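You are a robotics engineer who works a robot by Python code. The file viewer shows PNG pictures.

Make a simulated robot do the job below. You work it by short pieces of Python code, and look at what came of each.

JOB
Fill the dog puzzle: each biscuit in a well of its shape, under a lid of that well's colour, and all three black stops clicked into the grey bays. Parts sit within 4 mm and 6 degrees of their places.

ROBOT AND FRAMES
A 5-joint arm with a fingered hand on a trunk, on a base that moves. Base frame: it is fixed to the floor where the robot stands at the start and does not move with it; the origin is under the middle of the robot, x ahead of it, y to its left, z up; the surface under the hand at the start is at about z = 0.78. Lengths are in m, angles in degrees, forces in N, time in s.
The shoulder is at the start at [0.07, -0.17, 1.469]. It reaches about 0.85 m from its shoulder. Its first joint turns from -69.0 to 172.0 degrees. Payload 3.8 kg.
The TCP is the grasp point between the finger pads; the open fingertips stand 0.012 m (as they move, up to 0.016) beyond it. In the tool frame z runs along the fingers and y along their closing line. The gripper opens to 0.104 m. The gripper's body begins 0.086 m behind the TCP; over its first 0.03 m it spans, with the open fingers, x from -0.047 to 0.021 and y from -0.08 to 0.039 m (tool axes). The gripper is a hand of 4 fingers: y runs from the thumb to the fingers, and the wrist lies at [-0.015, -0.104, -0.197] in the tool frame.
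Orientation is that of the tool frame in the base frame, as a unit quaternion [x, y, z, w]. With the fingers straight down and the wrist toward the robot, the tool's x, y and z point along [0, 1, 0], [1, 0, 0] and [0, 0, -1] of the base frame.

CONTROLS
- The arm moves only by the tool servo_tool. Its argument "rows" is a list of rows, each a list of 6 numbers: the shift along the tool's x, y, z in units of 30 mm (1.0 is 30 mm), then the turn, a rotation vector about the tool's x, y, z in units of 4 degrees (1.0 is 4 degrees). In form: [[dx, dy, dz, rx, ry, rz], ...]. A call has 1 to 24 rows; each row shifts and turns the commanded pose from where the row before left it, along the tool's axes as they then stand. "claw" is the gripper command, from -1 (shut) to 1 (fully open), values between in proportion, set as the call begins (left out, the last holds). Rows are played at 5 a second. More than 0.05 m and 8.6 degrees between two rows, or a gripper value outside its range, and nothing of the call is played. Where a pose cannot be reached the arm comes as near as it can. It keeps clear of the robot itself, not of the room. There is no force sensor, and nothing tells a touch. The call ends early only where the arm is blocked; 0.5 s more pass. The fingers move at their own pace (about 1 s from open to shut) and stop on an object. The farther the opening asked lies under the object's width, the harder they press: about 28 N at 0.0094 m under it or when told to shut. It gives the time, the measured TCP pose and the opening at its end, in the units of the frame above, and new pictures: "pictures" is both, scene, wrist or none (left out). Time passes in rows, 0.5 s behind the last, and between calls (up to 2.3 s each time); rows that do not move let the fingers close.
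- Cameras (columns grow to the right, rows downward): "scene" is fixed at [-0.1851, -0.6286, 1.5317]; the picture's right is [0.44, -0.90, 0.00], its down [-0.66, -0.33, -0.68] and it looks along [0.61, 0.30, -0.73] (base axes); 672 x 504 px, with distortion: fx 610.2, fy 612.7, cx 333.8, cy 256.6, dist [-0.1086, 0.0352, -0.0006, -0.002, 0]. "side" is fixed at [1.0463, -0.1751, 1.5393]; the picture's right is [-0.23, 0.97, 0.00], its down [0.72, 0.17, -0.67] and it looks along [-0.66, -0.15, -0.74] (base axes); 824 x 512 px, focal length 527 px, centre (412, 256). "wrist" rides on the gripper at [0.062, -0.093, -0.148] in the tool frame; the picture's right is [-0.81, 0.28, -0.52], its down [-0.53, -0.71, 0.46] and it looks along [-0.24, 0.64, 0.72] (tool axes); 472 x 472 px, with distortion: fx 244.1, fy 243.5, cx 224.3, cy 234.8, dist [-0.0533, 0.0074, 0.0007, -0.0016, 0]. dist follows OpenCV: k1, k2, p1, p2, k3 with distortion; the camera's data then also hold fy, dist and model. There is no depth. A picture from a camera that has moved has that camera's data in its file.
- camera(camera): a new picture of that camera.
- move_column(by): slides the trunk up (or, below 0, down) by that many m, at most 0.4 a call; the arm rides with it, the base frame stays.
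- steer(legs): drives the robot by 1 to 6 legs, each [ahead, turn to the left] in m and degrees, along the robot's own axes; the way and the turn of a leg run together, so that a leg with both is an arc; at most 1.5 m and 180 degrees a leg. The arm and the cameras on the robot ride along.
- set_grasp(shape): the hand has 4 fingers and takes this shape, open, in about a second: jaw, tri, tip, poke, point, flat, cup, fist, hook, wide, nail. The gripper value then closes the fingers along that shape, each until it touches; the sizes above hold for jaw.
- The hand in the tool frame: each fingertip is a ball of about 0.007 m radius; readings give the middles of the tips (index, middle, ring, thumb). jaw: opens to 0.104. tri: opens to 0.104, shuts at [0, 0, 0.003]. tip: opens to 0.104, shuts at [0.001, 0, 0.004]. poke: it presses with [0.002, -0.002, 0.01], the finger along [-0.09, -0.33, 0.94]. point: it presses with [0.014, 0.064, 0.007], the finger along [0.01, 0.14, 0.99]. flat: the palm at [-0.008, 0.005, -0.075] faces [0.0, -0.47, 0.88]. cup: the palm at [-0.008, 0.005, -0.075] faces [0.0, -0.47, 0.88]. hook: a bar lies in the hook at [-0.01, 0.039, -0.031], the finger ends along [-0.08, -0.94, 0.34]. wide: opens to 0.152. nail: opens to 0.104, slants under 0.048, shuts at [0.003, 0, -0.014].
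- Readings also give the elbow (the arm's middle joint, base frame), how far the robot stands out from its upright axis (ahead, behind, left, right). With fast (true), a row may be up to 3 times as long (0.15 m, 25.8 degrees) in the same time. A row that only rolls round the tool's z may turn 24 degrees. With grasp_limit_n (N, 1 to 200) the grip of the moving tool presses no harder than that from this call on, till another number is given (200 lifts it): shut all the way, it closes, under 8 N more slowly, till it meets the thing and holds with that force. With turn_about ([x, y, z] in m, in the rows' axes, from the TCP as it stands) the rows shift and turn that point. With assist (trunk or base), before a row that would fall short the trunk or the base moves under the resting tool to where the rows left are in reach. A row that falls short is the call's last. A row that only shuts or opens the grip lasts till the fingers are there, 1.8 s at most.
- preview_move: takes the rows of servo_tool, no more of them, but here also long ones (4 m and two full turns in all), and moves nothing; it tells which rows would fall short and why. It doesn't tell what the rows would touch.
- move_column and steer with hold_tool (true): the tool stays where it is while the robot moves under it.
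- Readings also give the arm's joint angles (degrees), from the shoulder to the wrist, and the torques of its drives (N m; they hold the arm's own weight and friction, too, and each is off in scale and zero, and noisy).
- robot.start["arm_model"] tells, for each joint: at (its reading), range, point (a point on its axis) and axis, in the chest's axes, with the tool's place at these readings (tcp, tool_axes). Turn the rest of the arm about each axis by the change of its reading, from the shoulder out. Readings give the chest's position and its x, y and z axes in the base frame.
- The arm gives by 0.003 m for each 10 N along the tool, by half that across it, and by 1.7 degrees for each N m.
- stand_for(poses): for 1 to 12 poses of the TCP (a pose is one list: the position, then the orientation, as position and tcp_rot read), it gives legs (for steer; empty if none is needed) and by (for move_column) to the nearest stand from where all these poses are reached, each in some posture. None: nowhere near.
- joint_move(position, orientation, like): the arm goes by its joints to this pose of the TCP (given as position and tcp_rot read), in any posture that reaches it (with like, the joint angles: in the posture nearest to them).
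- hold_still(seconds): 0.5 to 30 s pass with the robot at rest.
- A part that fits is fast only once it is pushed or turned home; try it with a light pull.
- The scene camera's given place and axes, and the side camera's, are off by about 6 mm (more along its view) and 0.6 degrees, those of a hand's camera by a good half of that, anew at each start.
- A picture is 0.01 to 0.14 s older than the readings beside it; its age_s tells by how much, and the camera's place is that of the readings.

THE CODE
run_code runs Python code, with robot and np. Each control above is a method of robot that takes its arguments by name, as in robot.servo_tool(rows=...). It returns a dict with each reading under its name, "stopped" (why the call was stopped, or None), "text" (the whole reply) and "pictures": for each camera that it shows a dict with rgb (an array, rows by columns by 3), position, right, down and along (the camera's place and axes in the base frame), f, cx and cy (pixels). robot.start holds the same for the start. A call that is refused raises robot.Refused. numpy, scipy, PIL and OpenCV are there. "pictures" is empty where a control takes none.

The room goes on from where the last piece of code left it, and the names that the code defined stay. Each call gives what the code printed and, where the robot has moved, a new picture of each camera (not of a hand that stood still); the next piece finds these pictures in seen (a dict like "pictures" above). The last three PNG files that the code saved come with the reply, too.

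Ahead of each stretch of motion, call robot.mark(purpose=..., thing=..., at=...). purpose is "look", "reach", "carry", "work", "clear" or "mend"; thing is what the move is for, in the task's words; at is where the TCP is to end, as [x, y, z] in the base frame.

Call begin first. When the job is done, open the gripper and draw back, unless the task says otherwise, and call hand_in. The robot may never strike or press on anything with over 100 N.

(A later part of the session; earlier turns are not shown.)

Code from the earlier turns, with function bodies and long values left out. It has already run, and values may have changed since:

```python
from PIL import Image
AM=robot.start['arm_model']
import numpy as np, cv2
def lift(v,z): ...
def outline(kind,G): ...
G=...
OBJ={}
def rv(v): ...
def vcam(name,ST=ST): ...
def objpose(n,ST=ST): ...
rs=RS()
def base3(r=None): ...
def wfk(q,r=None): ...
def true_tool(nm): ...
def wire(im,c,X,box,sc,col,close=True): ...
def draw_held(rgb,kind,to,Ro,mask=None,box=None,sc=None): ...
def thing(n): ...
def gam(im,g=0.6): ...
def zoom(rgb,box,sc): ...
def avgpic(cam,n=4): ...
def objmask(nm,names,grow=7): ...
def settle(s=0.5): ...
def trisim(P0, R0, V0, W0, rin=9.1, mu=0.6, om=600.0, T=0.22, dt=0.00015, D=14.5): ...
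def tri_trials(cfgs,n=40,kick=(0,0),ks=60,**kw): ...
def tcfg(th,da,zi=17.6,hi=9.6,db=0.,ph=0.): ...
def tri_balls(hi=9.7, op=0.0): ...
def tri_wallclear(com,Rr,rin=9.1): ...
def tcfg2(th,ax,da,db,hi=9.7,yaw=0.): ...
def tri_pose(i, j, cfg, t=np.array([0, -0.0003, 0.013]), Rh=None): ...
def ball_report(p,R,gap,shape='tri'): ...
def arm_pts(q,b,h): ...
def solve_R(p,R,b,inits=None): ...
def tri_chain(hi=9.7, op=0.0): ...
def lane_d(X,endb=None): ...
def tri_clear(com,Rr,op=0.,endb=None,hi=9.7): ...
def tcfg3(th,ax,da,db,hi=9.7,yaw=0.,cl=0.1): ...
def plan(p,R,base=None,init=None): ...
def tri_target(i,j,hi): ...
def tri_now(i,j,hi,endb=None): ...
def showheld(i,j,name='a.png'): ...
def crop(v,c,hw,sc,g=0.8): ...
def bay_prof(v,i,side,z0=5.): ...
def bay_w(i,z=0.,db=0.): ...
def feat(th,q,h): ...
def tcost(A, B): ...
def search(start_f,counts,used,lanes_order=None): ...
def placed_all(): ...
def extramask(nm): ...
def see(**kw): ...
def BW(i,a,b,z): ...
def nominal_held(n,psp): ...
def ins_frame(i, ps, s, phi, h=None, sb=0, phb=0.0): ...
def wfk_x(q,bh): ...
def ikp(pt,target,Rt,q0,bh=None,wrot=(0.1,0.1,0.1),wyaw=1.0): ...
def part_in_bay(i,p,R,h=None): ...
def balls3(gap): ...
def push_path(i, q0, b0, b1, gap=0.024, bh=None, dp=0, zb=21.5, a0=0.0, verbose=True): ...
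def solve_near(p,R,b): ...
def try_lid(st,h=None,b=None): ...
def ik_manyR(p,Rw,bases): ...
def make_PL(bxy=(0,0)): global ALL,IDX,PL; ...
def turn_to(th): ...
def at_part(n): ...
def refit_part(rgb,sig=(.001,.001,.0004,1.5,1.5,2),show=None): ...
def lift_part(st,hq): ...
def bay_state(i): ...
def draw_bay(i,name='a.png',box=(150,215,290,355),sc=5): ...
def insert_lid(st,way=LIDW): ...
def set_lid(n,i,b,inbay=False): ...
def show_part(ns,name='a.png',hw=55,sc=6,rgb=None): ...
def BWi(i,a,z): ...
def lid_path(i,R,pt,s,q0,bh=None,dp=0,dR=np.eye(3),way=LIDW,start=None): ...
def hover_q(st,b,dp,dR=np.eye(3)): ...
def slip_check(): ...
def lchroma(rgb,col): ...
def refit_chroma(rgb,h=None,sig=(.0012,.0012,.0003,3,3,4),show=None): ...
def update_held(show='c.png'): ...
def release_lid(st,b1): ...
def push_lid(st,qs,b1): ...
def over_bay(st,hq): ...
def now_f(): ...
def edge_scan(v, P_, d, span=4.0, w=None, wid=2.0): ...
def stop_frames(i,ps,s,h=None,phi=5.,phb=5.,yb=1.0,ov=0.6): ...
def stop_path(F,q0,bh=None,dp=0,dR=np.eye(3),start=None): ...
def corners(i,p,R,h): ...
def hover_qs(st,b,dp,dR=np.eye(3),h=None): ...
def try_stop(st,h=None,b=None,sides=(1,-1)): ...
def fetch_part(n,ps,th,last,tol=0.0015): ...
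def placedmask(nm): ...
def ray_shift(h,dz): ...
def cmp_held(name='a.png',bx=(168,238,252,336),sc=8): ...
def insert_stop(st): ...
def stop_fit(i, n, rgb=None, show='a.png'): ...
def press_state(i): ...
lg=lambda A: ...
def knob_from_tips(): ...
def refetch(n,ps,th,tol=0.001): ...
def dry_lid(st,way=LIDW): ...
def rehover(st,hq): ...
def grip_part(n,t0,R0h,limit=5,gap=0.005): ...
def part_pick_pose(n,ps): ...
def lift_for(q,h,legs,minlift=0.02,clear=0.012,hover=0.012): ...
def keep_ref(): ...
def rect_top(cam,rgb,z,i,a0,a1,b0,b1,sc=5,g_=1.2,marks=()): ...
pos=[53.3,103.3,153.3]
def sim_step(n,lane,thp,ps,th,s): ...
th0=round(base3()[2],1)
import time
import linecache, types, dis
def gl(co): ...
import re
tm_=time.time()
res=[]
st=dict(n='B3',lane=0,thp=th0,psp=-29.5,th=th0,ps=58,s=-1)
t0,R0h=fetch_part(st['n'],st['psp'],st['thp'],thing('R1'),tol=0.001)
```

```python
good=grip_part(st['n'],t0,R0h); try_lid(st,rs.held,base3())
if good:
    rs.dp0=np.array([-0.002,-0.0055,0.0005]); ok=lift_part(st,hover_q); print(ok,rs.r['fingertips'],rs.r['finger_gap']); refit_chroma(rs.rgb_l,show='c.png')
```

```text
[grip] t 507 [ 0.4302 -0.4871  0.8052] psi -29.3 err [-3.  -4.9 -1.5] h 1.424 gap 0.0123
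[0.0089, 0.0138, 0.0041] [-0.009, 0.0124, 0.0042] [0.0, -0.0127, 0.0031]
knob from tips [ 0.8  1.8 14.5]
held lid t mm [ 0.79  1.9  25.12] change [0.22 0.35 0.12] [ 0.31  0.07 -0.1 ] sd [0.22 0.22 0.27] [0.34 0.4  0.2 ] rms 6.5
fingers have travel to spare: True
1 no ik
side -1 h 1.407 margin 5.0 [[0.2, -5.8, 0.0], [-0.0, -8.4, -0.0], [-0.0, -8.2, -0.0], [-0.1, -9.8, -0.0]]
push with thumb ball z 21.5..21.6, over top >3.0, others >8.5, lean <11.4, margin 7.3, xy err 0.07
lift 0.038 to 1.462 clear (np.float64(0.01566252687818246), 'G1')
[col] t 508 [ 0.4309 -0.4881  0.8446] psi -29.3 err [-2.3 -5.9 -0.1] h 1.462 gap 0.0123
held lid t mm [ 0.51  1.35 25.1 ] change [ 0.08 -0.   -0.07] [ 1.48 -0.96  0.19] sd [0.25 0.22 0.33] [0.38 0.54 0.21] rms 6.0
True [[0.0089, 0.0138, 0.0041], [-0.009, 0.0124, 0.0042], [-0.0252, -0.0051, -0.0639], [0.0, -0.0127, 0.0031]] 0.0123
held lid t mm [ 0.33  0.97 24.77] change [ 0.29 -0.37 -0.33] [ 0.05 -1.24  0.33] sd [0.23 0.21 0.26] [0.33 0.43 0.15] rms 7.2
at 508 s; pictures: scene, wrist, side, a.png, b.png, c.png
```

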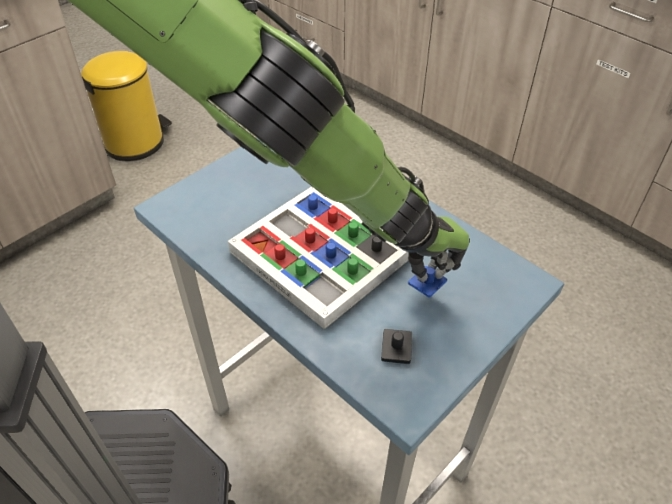

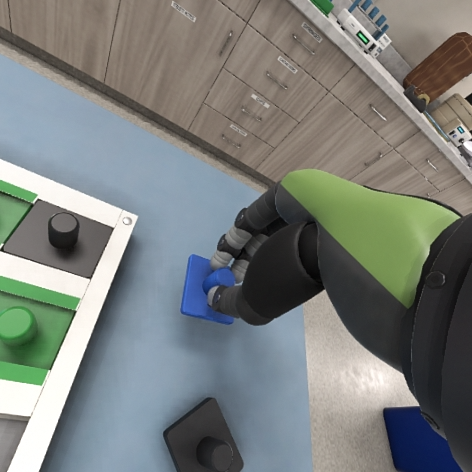

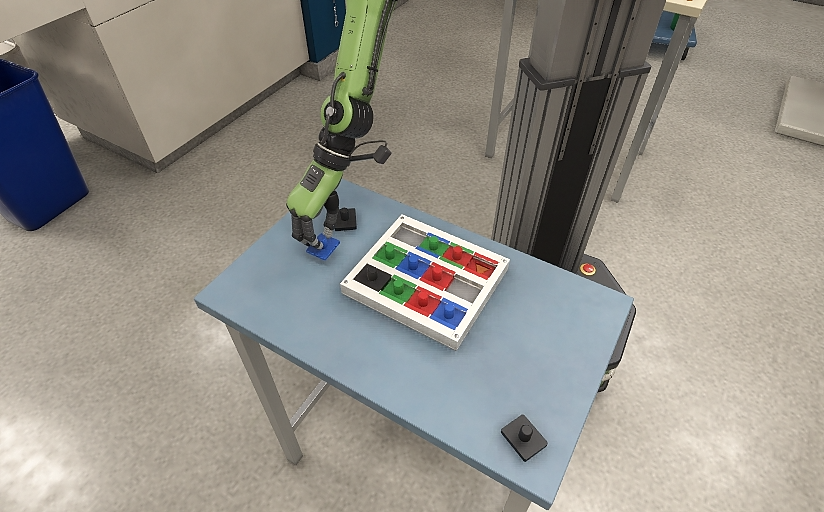

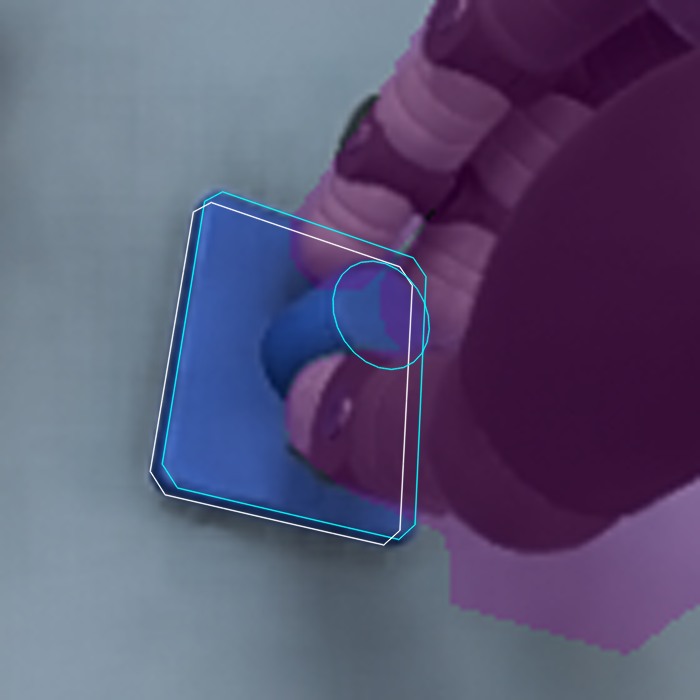

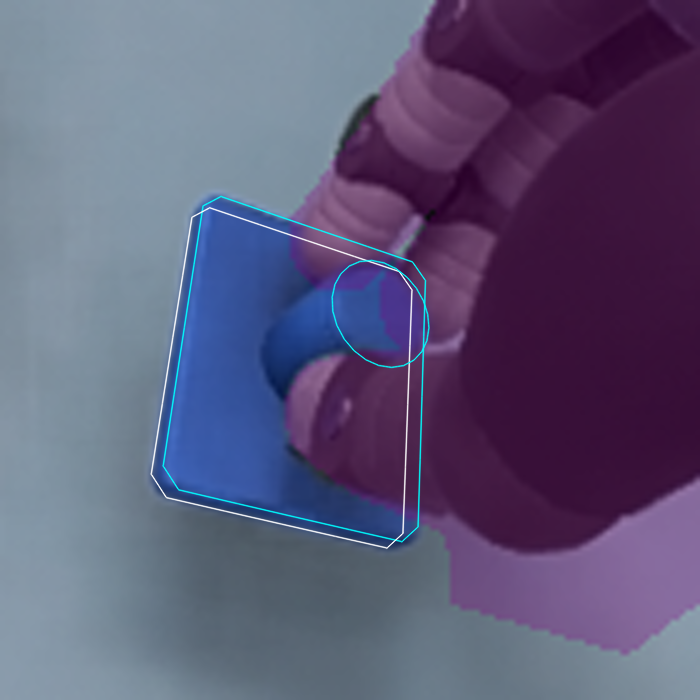

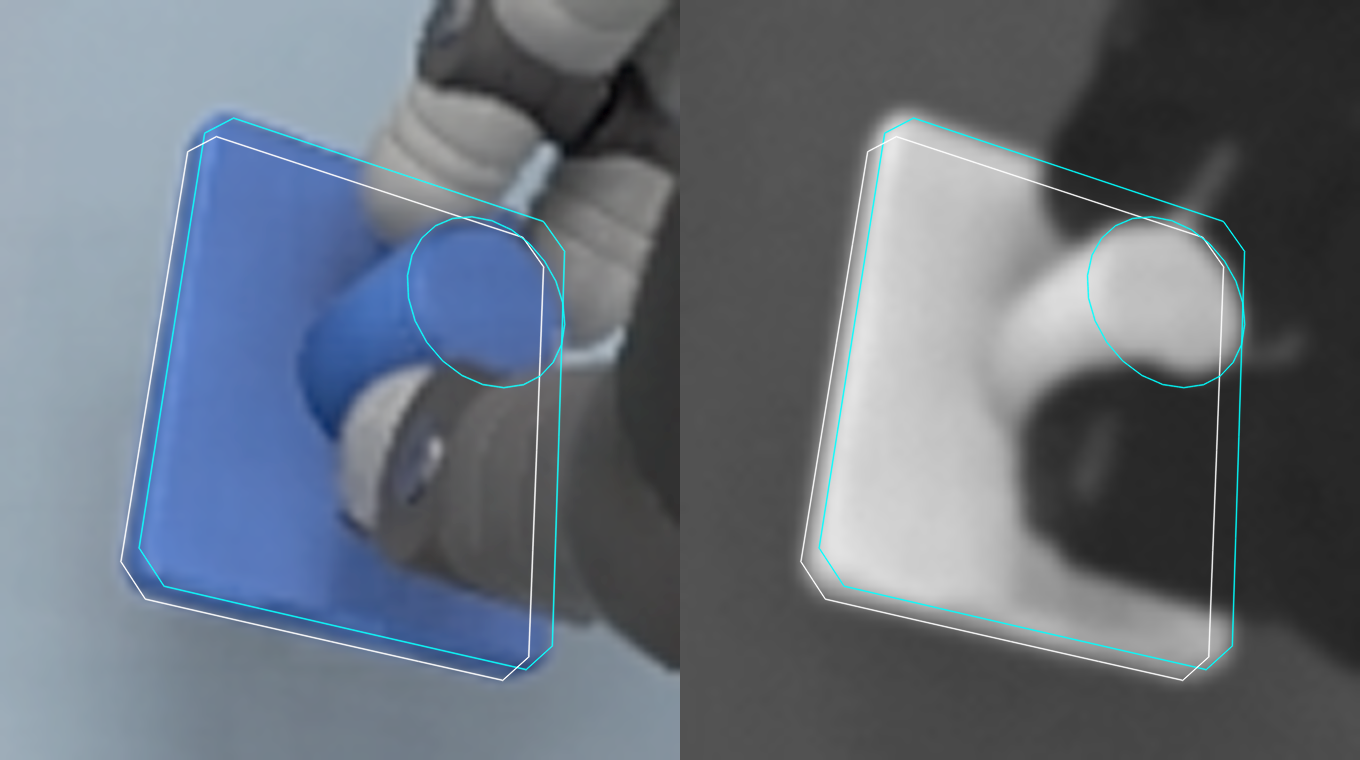

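```python
over_bay(st,hover_q); dry_lid(st); print(rs.r['fingertips'],rs.r['finger_gap'])
```

```text
[swing] t 512 [ 0.3532 -0.3478  0.8998] psi 58.4 err [-1.7 -6.1 -1.5] h 1.462 gap 0.0111
  w215 P0:8 P1:6 | true [ 0.3528 -0.3475  0.9   ] psi 58.34 -cmd [-2.1 -5.8 -1.3] [ 0.35 -0.45 -0.07]
off [-0.1 -0.3 -1.8] trunk off nominal 1.0
[col] t 513 [ 0.3524 -0.3464  0.843 ] psi 58.4 err [-2.5 -4.7 -1.3] h 1.405 gap 0.0114
  w216 P0:10 | true [ 0.3528 -0.3466  0.8425] psi 58.56 -cmd [-2.2 -4.8 -1.8] [ 0.65 -0.28  0.17]
held lid t mm [ 0.34  1.08 25.03] change [ 0.23 -0.31 -0.07] [-0.1  -1.05  0.3 ] sd [0.22 0.2  0.14] [0.31 0.39 0.15] rms 7.0
held lid t mm [ 1.27  1.68 24.81] change [ 0.37 -0.65 -0.1 ] [-3.42  1.51 -0.32] sd [0.21 0.21 0.14] [0.32 0.38 0.14] rms 8.8
moved in grip [ 0.93  0.6  -0.22] [-3.42  1.51 -0.32]
part in bay (across, along, up) [ 1.28  0.87 18.44] rot [ 4.66 -5.21  0.63]
0 [[1.3, 0.9, 18.4], [4.7, -5.2, 0.6]] [[22.5, 28.2, 22.6], [23.3, -26.1, 18.2], [-20.7, 27.9, 18.7], [-19.9, -26.5, 14.3]]
1 [[1.6, 0.6, 16.1], [-0.1, -5.2, 0.1]] [[23.2, 27.9, 18.1], [23.2, -26.6, 18.2], [-20.0, 27.9, 14.1], [-20.0, -26.7, 14.2]]
2 [[1.9, 0.2, 14.1], [-0.1, -5.9, 0.0]] [[23.4, 27.5, 16.3], [23.5, -27.0, 16.4], [-19.8, 27.5, 11.9], [-19.7, -27.0, 12.0]]
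4 [[2.4, -0.5, 10.1], [-0.0, -7.2, 0.0]] [[23.9, 26.8, 12.8], [23.9, -27.8, 12.8], [-19.2, 26.7, 7.4], [-19.2, -27.8, 7.4]]
7 [[-1.1, -0.5, 9.5], [-0.0, -7.0, 0.0]] [[20.4, 26.8, 12.2], [20.4, -27.8, 12.2], [-22.7, 26.7, 6.9], [-22.7, -27.8, 6.9]]
10 [[-1.0, -0.5, 4.2], [0.0, -8.6, -0.0]] [[20.5, 26.7, 7.4], [20.4, -27.8, 7.4], [-22.5, 26.8, 0.9], [-22.5, -27.8, 0.9]]
margin 3.8
best trunk 1.409 now 1.405
[[0.0093, 0.0144, 0.0041], [-0.0094, 0.0114, 0.0038], [-0.0252, -0.0051, -0.0639], [0.0013, -0.0129, 0.0027]] 0.0114
at 514 s; pictures: scene, wrist, side, c.png, a.png
```

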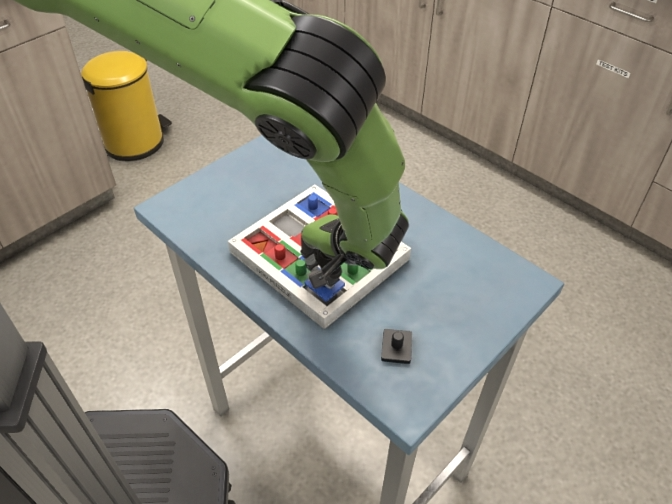

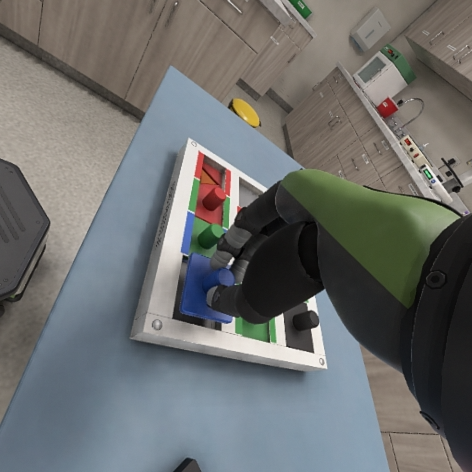

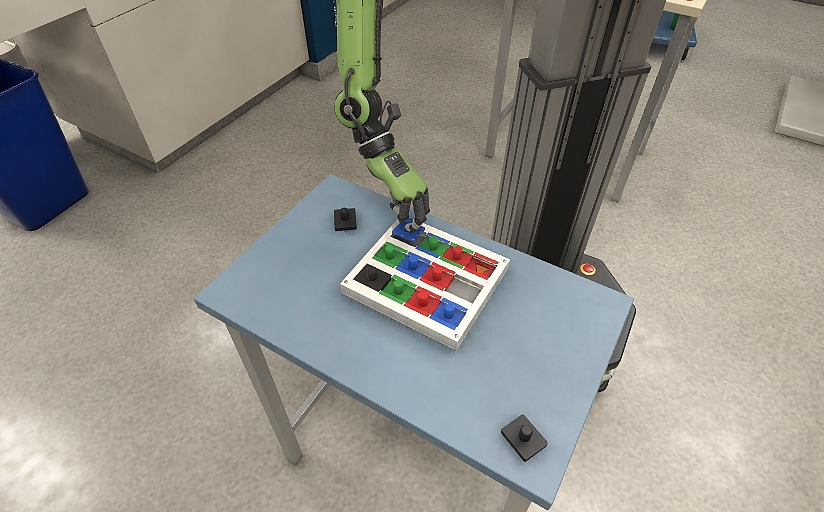

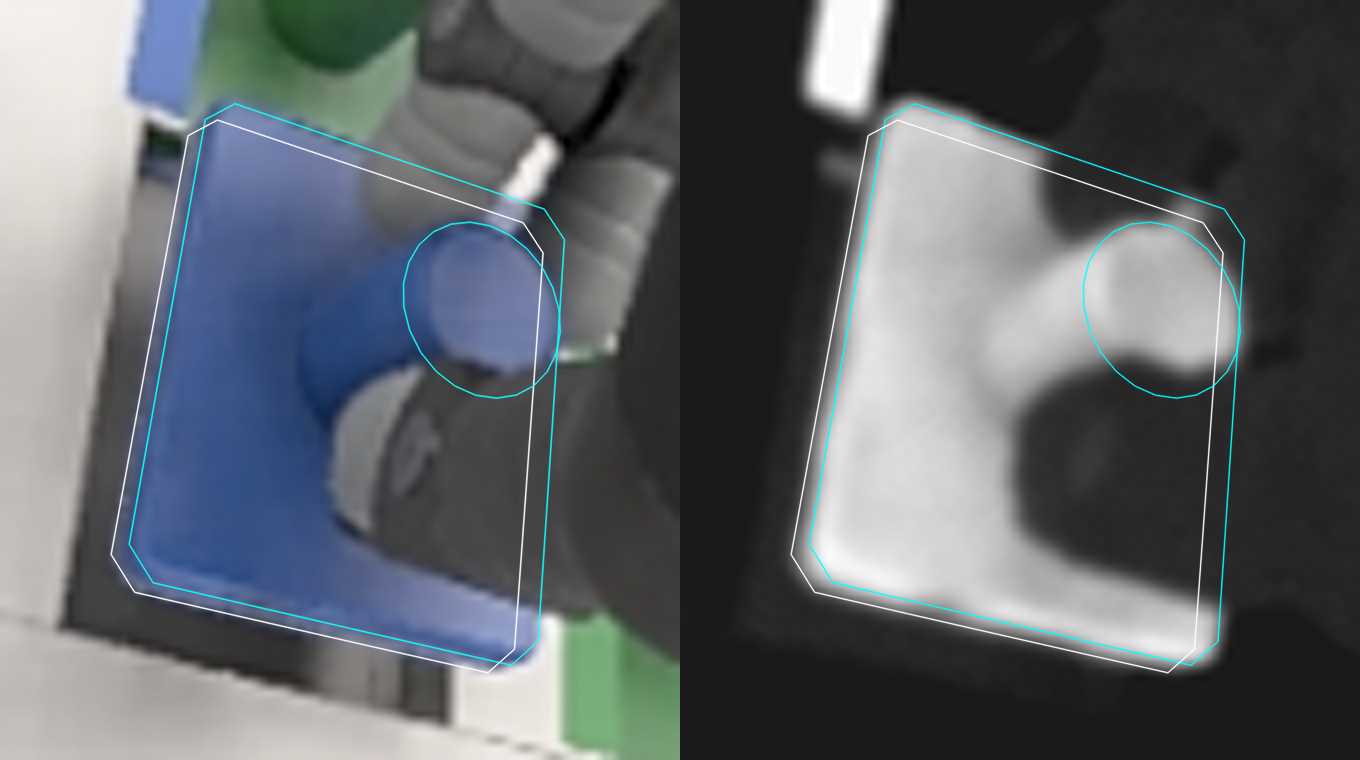

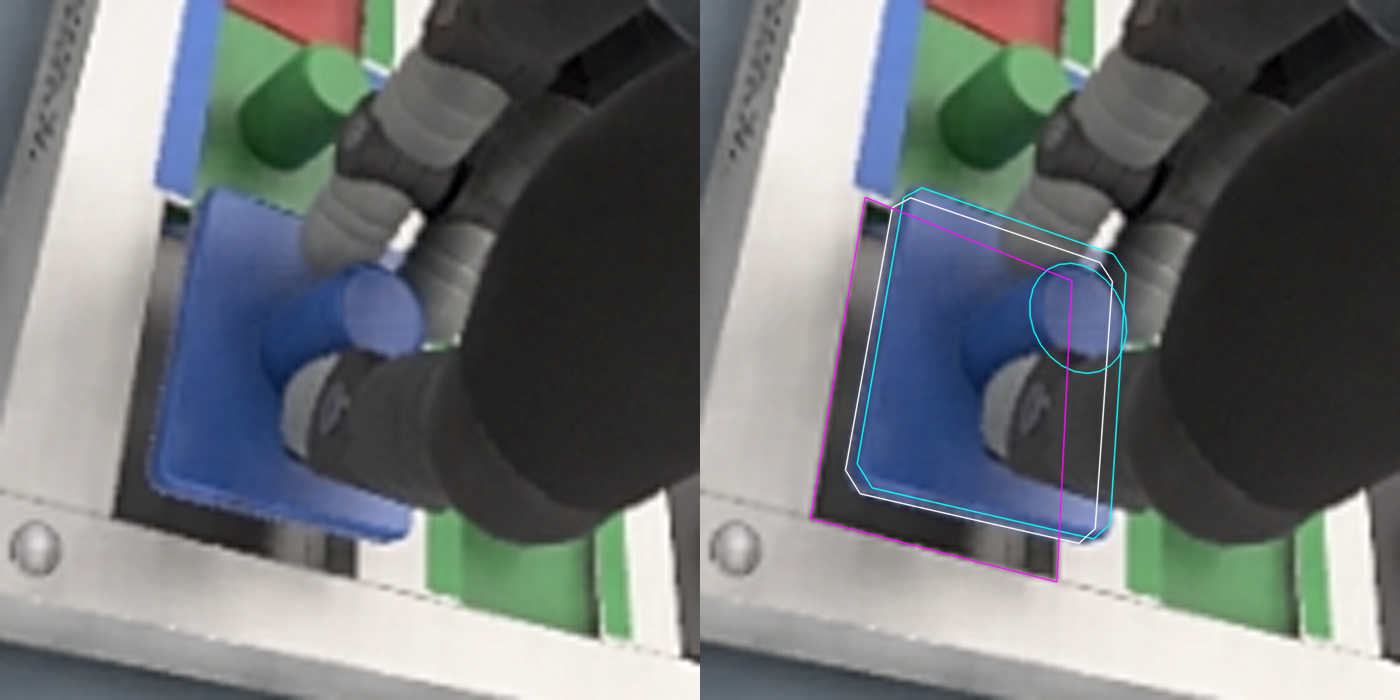

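```python
h=rs.held; h['t']=h['t']-np.array([0.43,-0.51,-0.12])/1000; h['R']=rv(np.radians([2.06,0,0.32]))@h['R']
Image.fromarray(gam(draw_held(avgpic('wrist'),'lid',h['t'],h['R'],box=(165,240,250,335),sc=8),0.6)).save('b.png')
dry_lid(st); insert_lid(st)
```

```text
0 [[1.8, 1.3, 18.4], [2.7, -4.7, 0.2]] [[23.3, 28.6, 21.4], [23.6, -25.9, 18.9], [-20.0, 28.5, 17.9], [-19.6, -26.0, 15.3]]
1 [[2.0, 1.0, 16.2], [0.1, -5.0, 0.0]] [[23.6, 28.3, 18.1], [23.6, -26.2, 18.0], [-19.6, 28.3, 14.3], [-19.6, -26.3, 14.3]]
2 [[2.1, 0.5, 14.1], [0.1, -5.7, 0.0]] [[23.7, 27.8, 16.3], [23.7, -26.8, 16.3], [-19.5, 27.8, 12.0], [-19.5, -26.8, 12.0]]
4 [[2.4, -0.5, 10.1], [0.0, -7.0, 0.0]] [[23.9, 26.8, 12.7], [23.9, -27.8, 12.7], [-19.2, 26.7, 7.4], [-19.2, -27.8, 7.4]]
7 [[-1.1, -0.5, 9.5], [0.0, -6.8, 0.0]] [[20.4, 26.8, 12.1], [20.4, -27.8, 12.0], [-22.7, 26.7, 6.9], [-22.7, -27.8, 6.9]]
10 [[-1.0, -0.5, 4.1], [-0.0, -8.5, -0.0]] [[20.5, 26.8, 7.3], [20.5, -27.8, 7.3], [-22.5, 26.8, 0.9], [-22.5, -27.8, 0.9]]
margin 4.5
best trunk 1.410 now 1.405
[[2.4, -0.5, 10.1], [0.0, -7.0, 0.0]] [[-1.1, -0.5, 9.5], [0.0, -6.8, 0.0]] [[-1.0, -0.5, 4.1], [-0.0, -8.5, -0.0]] margin 4.5
[insert] t 516 [ 0.3483 -0.3467  0.8291] psi 58.6 err [-2.2 -5.8 -0.9] h 1.405 gap 0.0115
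  w217 P0:7 | true [ 0.3488 -0.3458  0.8289] psi 58.57 -cmd [-1.7 -4.9 -1.1] [ 0.49 -0.25  0.38]
part in bay (across, along, up) [-0.58 -0.46  4.84] rot [-0.15 -8.48  0.21]
[[0.0093, 0.0144, 0.0041], [-0.0094, 0.0114, 0.0038], [-0.0252, -0.0051, -0.0639], [0.0013, -0.0129, 0.0027]] [-6.26, 4.62, 0.87, 0.79, 0.05, 0.63, 0.04]
at 516 s; pictures: scene, wrist, side, b.png, a.png
```

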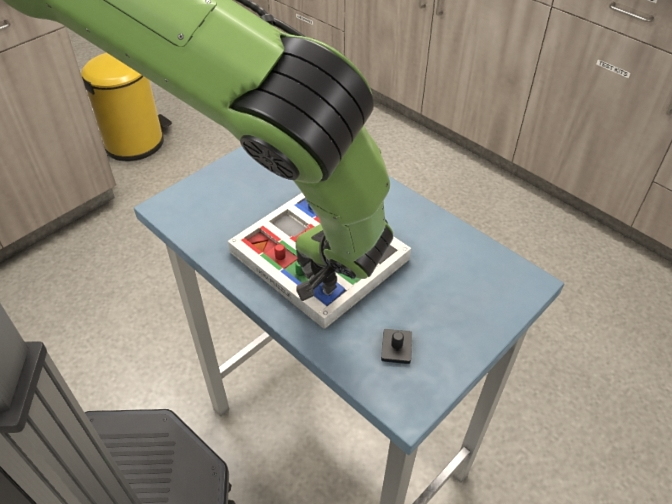

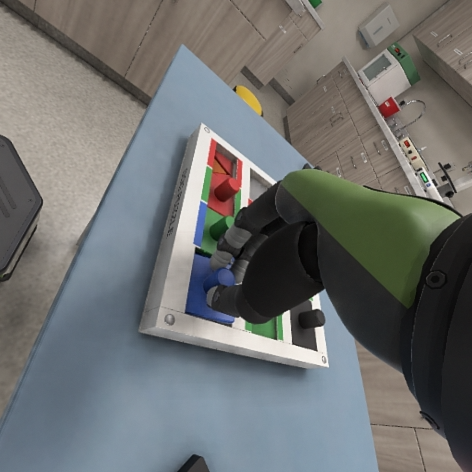

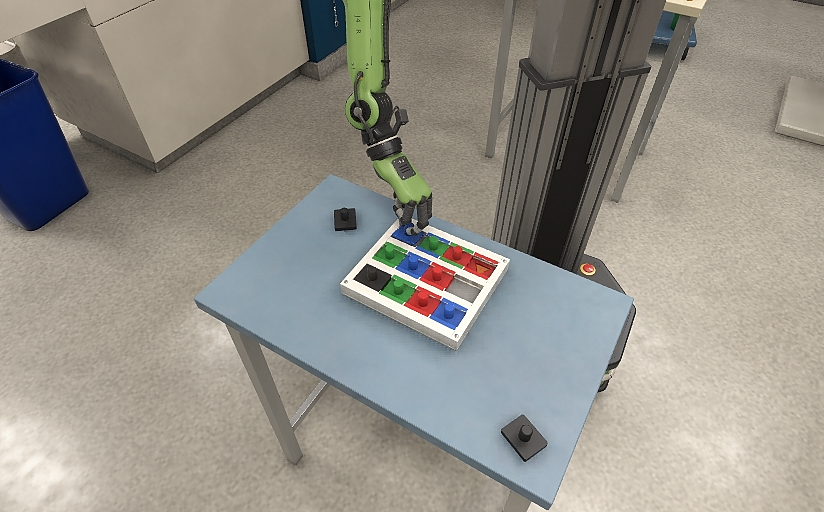

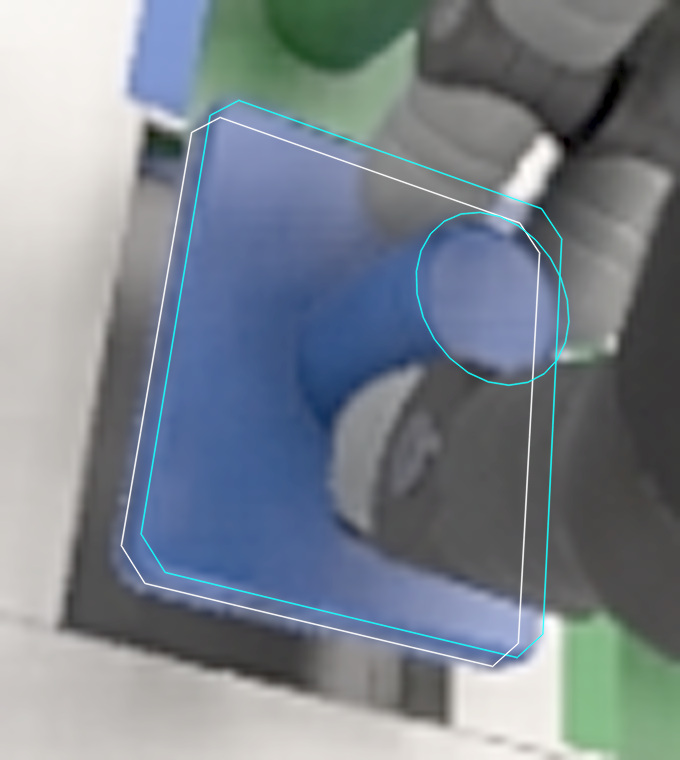

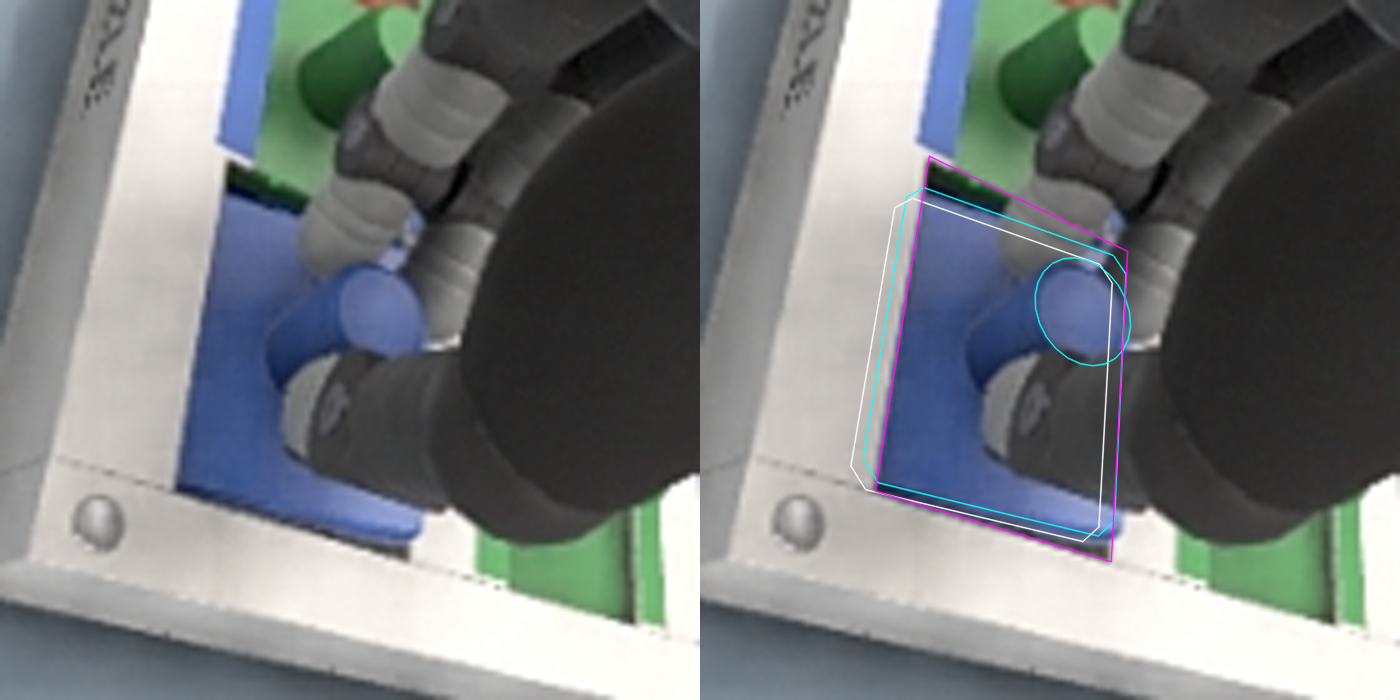

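```python
def side_bay(i,held=True,ns=(),name='b.png',cam='side',hw=(38,30),sc=10):
    c=vcam(cam+'0'); As=avgpic(cam,8); u,v=np.round(c.proj(BW(i,0,0,10))).astype(int); bx=np.array((u-hw[0],v-hw[1],u+hw[0],v+hw[1]))
    im0=np.ascontiguousarray(gam(zoom(As,tuple(bx),sc),0.7)); im=im0.copy()
    if held and rs.held:
        pT,RT=true_tool(rs.view); h=rs.held; o,t=outline(h['kind'],G); wire(im,c,(lift(o,t)@h['R'].T+h['t'])@RT.T+pT,bx,sc,(0,255,255))
    for n in ns:
        Ro,to=objpose(n); o,t=outline(OBJ[n]['kind'],G); wire(im,c,lift(o,t)@Ro.T+to,bx,sc,(0,255,255))
    wire(im,c,np.array([BW(i,a,b,10.2) for a,b in((22.4,27.9),(22.4,-27.9),(-22.4,-27.9),(-22.4,27.9))]),bx,sc,(255,0,255))
    Image.fromarray(np.hstack([im0,im])).save(name)
side_bay(0)
```

```text
at 516 s; pictures: b.png
```

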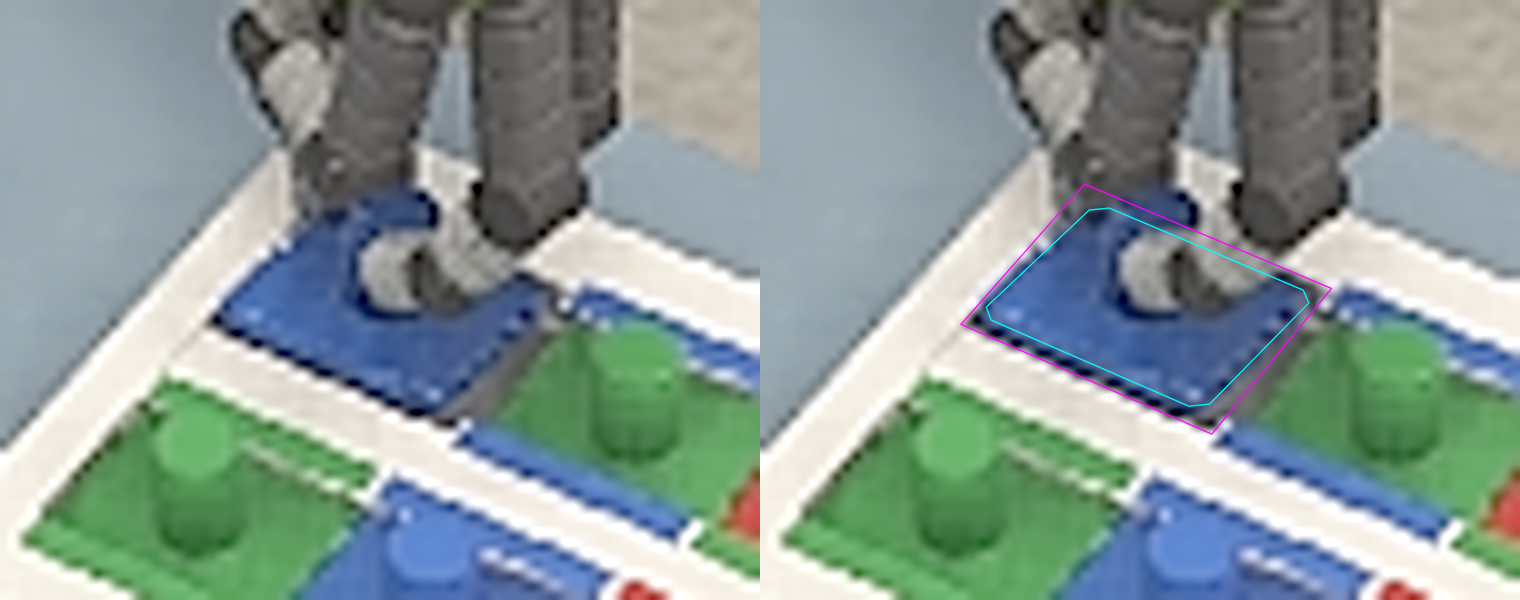

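```python
qsP=release_lid(st,54.0); side_bay(0,ns=['B3'])
```

```text
push with thumb ball z 21.5..21.6, over top >2.8, others >8.5, lean <11.3, margin 6.6, xy err 0.01
[release] t 517 [ 0.3572 -0.3459  0.8251] psi 56.2 err [-3.2 -7.1 -0.8] h 1.405 gap 0.0232
  w218 P0:8 | true [ 0.3578 -0.3448  0.825 ] psi 56.23 -cmd [-2.6 -6.  -0.8] [ 0.32 -0.27 -0.18]
at 517 s; pictures: scene, wrist, side, a.png, b.png
```

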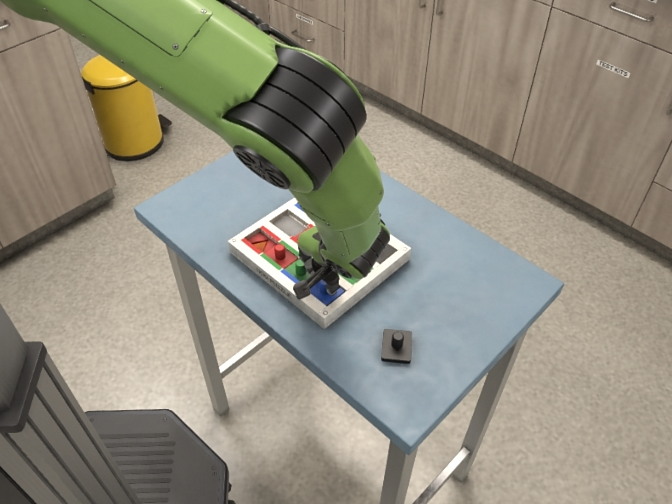

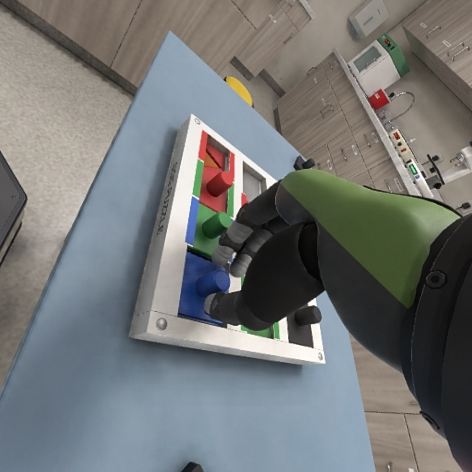

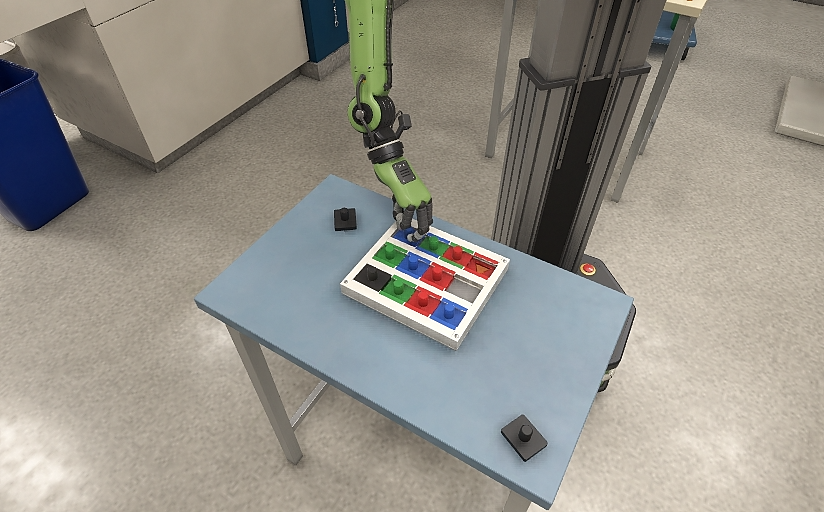

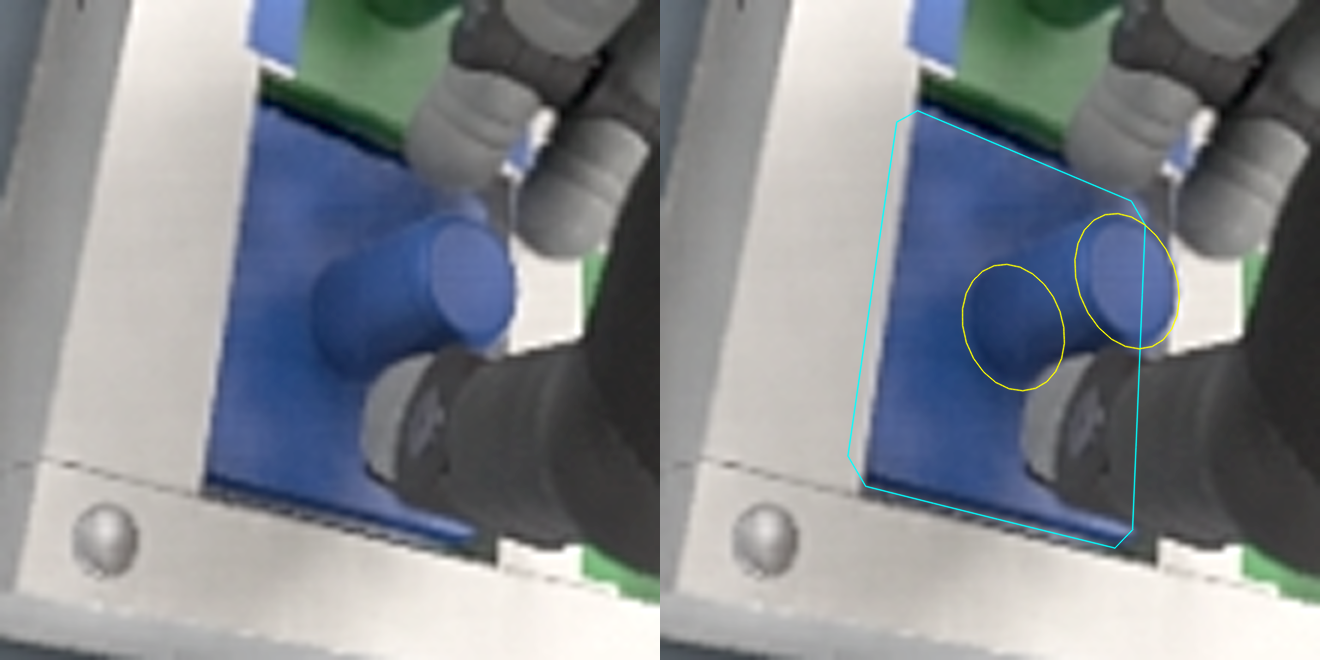

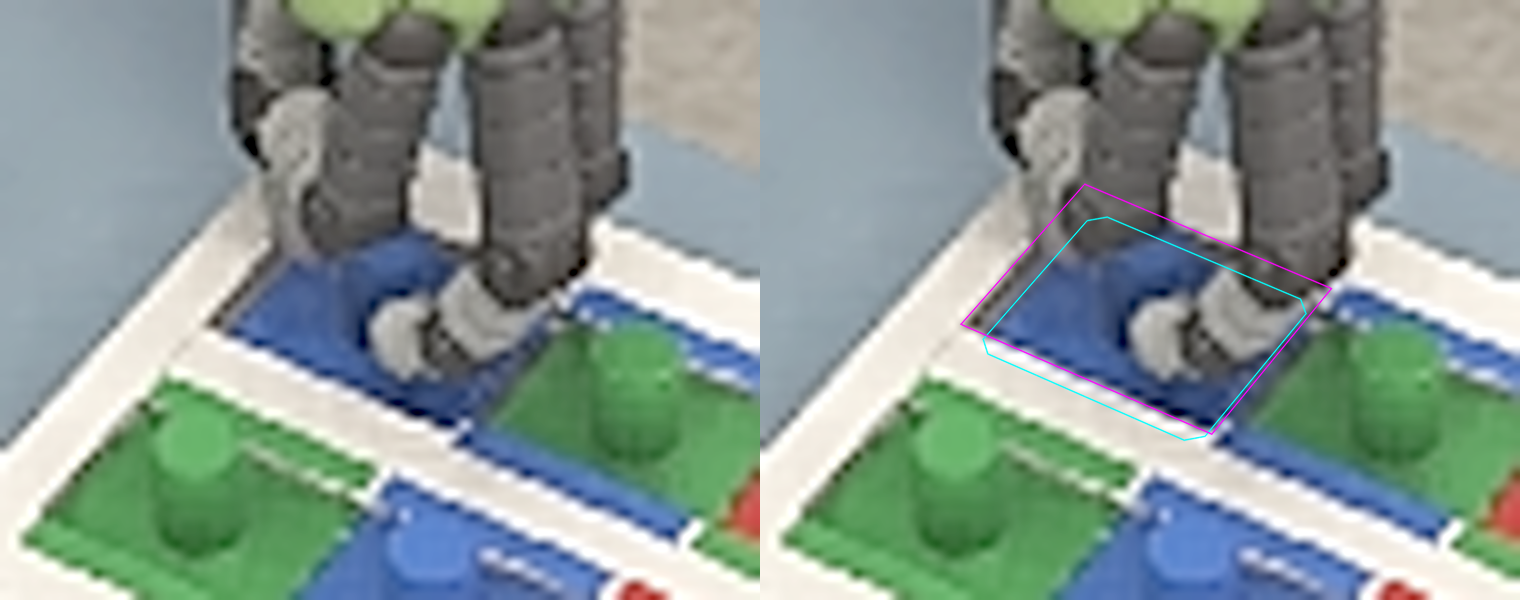

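```python
qs,kf,rep=push_path(0,rs.q.copy(),-0.5,54.2,dp=rs.dp); assert rep[:,1].min()>1.5 and rep[:,5].max()<0.5
push_lid(st,[qs[0]]+qs[4:],53.6)
A=avgpic('wrist',6); c=vcam(rs.view)
ims=[rect_top(c,A,27.1,0,-25,25,-40,200,6,marks=[('c',0,b,7.3) for b in pos]),rect_top(c,A,4.5,0,-25,25,-40,200,6,marks=[('l',28.3+50*k) for k in range(4)]),rect_top(c,A,10.2,0,-25,25,-40,200,6,marks=[('l',27.9),('l',-27.9),('l',178.3)])]
Image.fromarray(np.vstack(ims)).save('b.png')
```

```text
push with thumb ball z 21.5..21.6, over top >2.9, others >8.5, lean <11.0, margin 8.6, xy err 0.00
[push] t 519 [ 0.3772 -0.2917  0.8244] psi 52.4 err [-2.4 -6.2 -1.8] h 1.405 gap 0.0242
  w219 P0:10 | true [ 0.3769 -0.2919  0.8249] psi 52.41 -cmd [-2.7 -6.3 -1.3] [-0.23 -0.19  0.33]
[[0.0092, 0.0186, 0.0037], [-0.0096, 0.018, 0.0044], [-0.0254, -0.0073, -0.0564], [0.0001, -0.0209, 0.0035]] [-3.99, 5.69, 0.9, 2.06, 0.1, 0.55, 0.05]
at 519 s; pictures: scene, wrist, side, a.png, b.png
```

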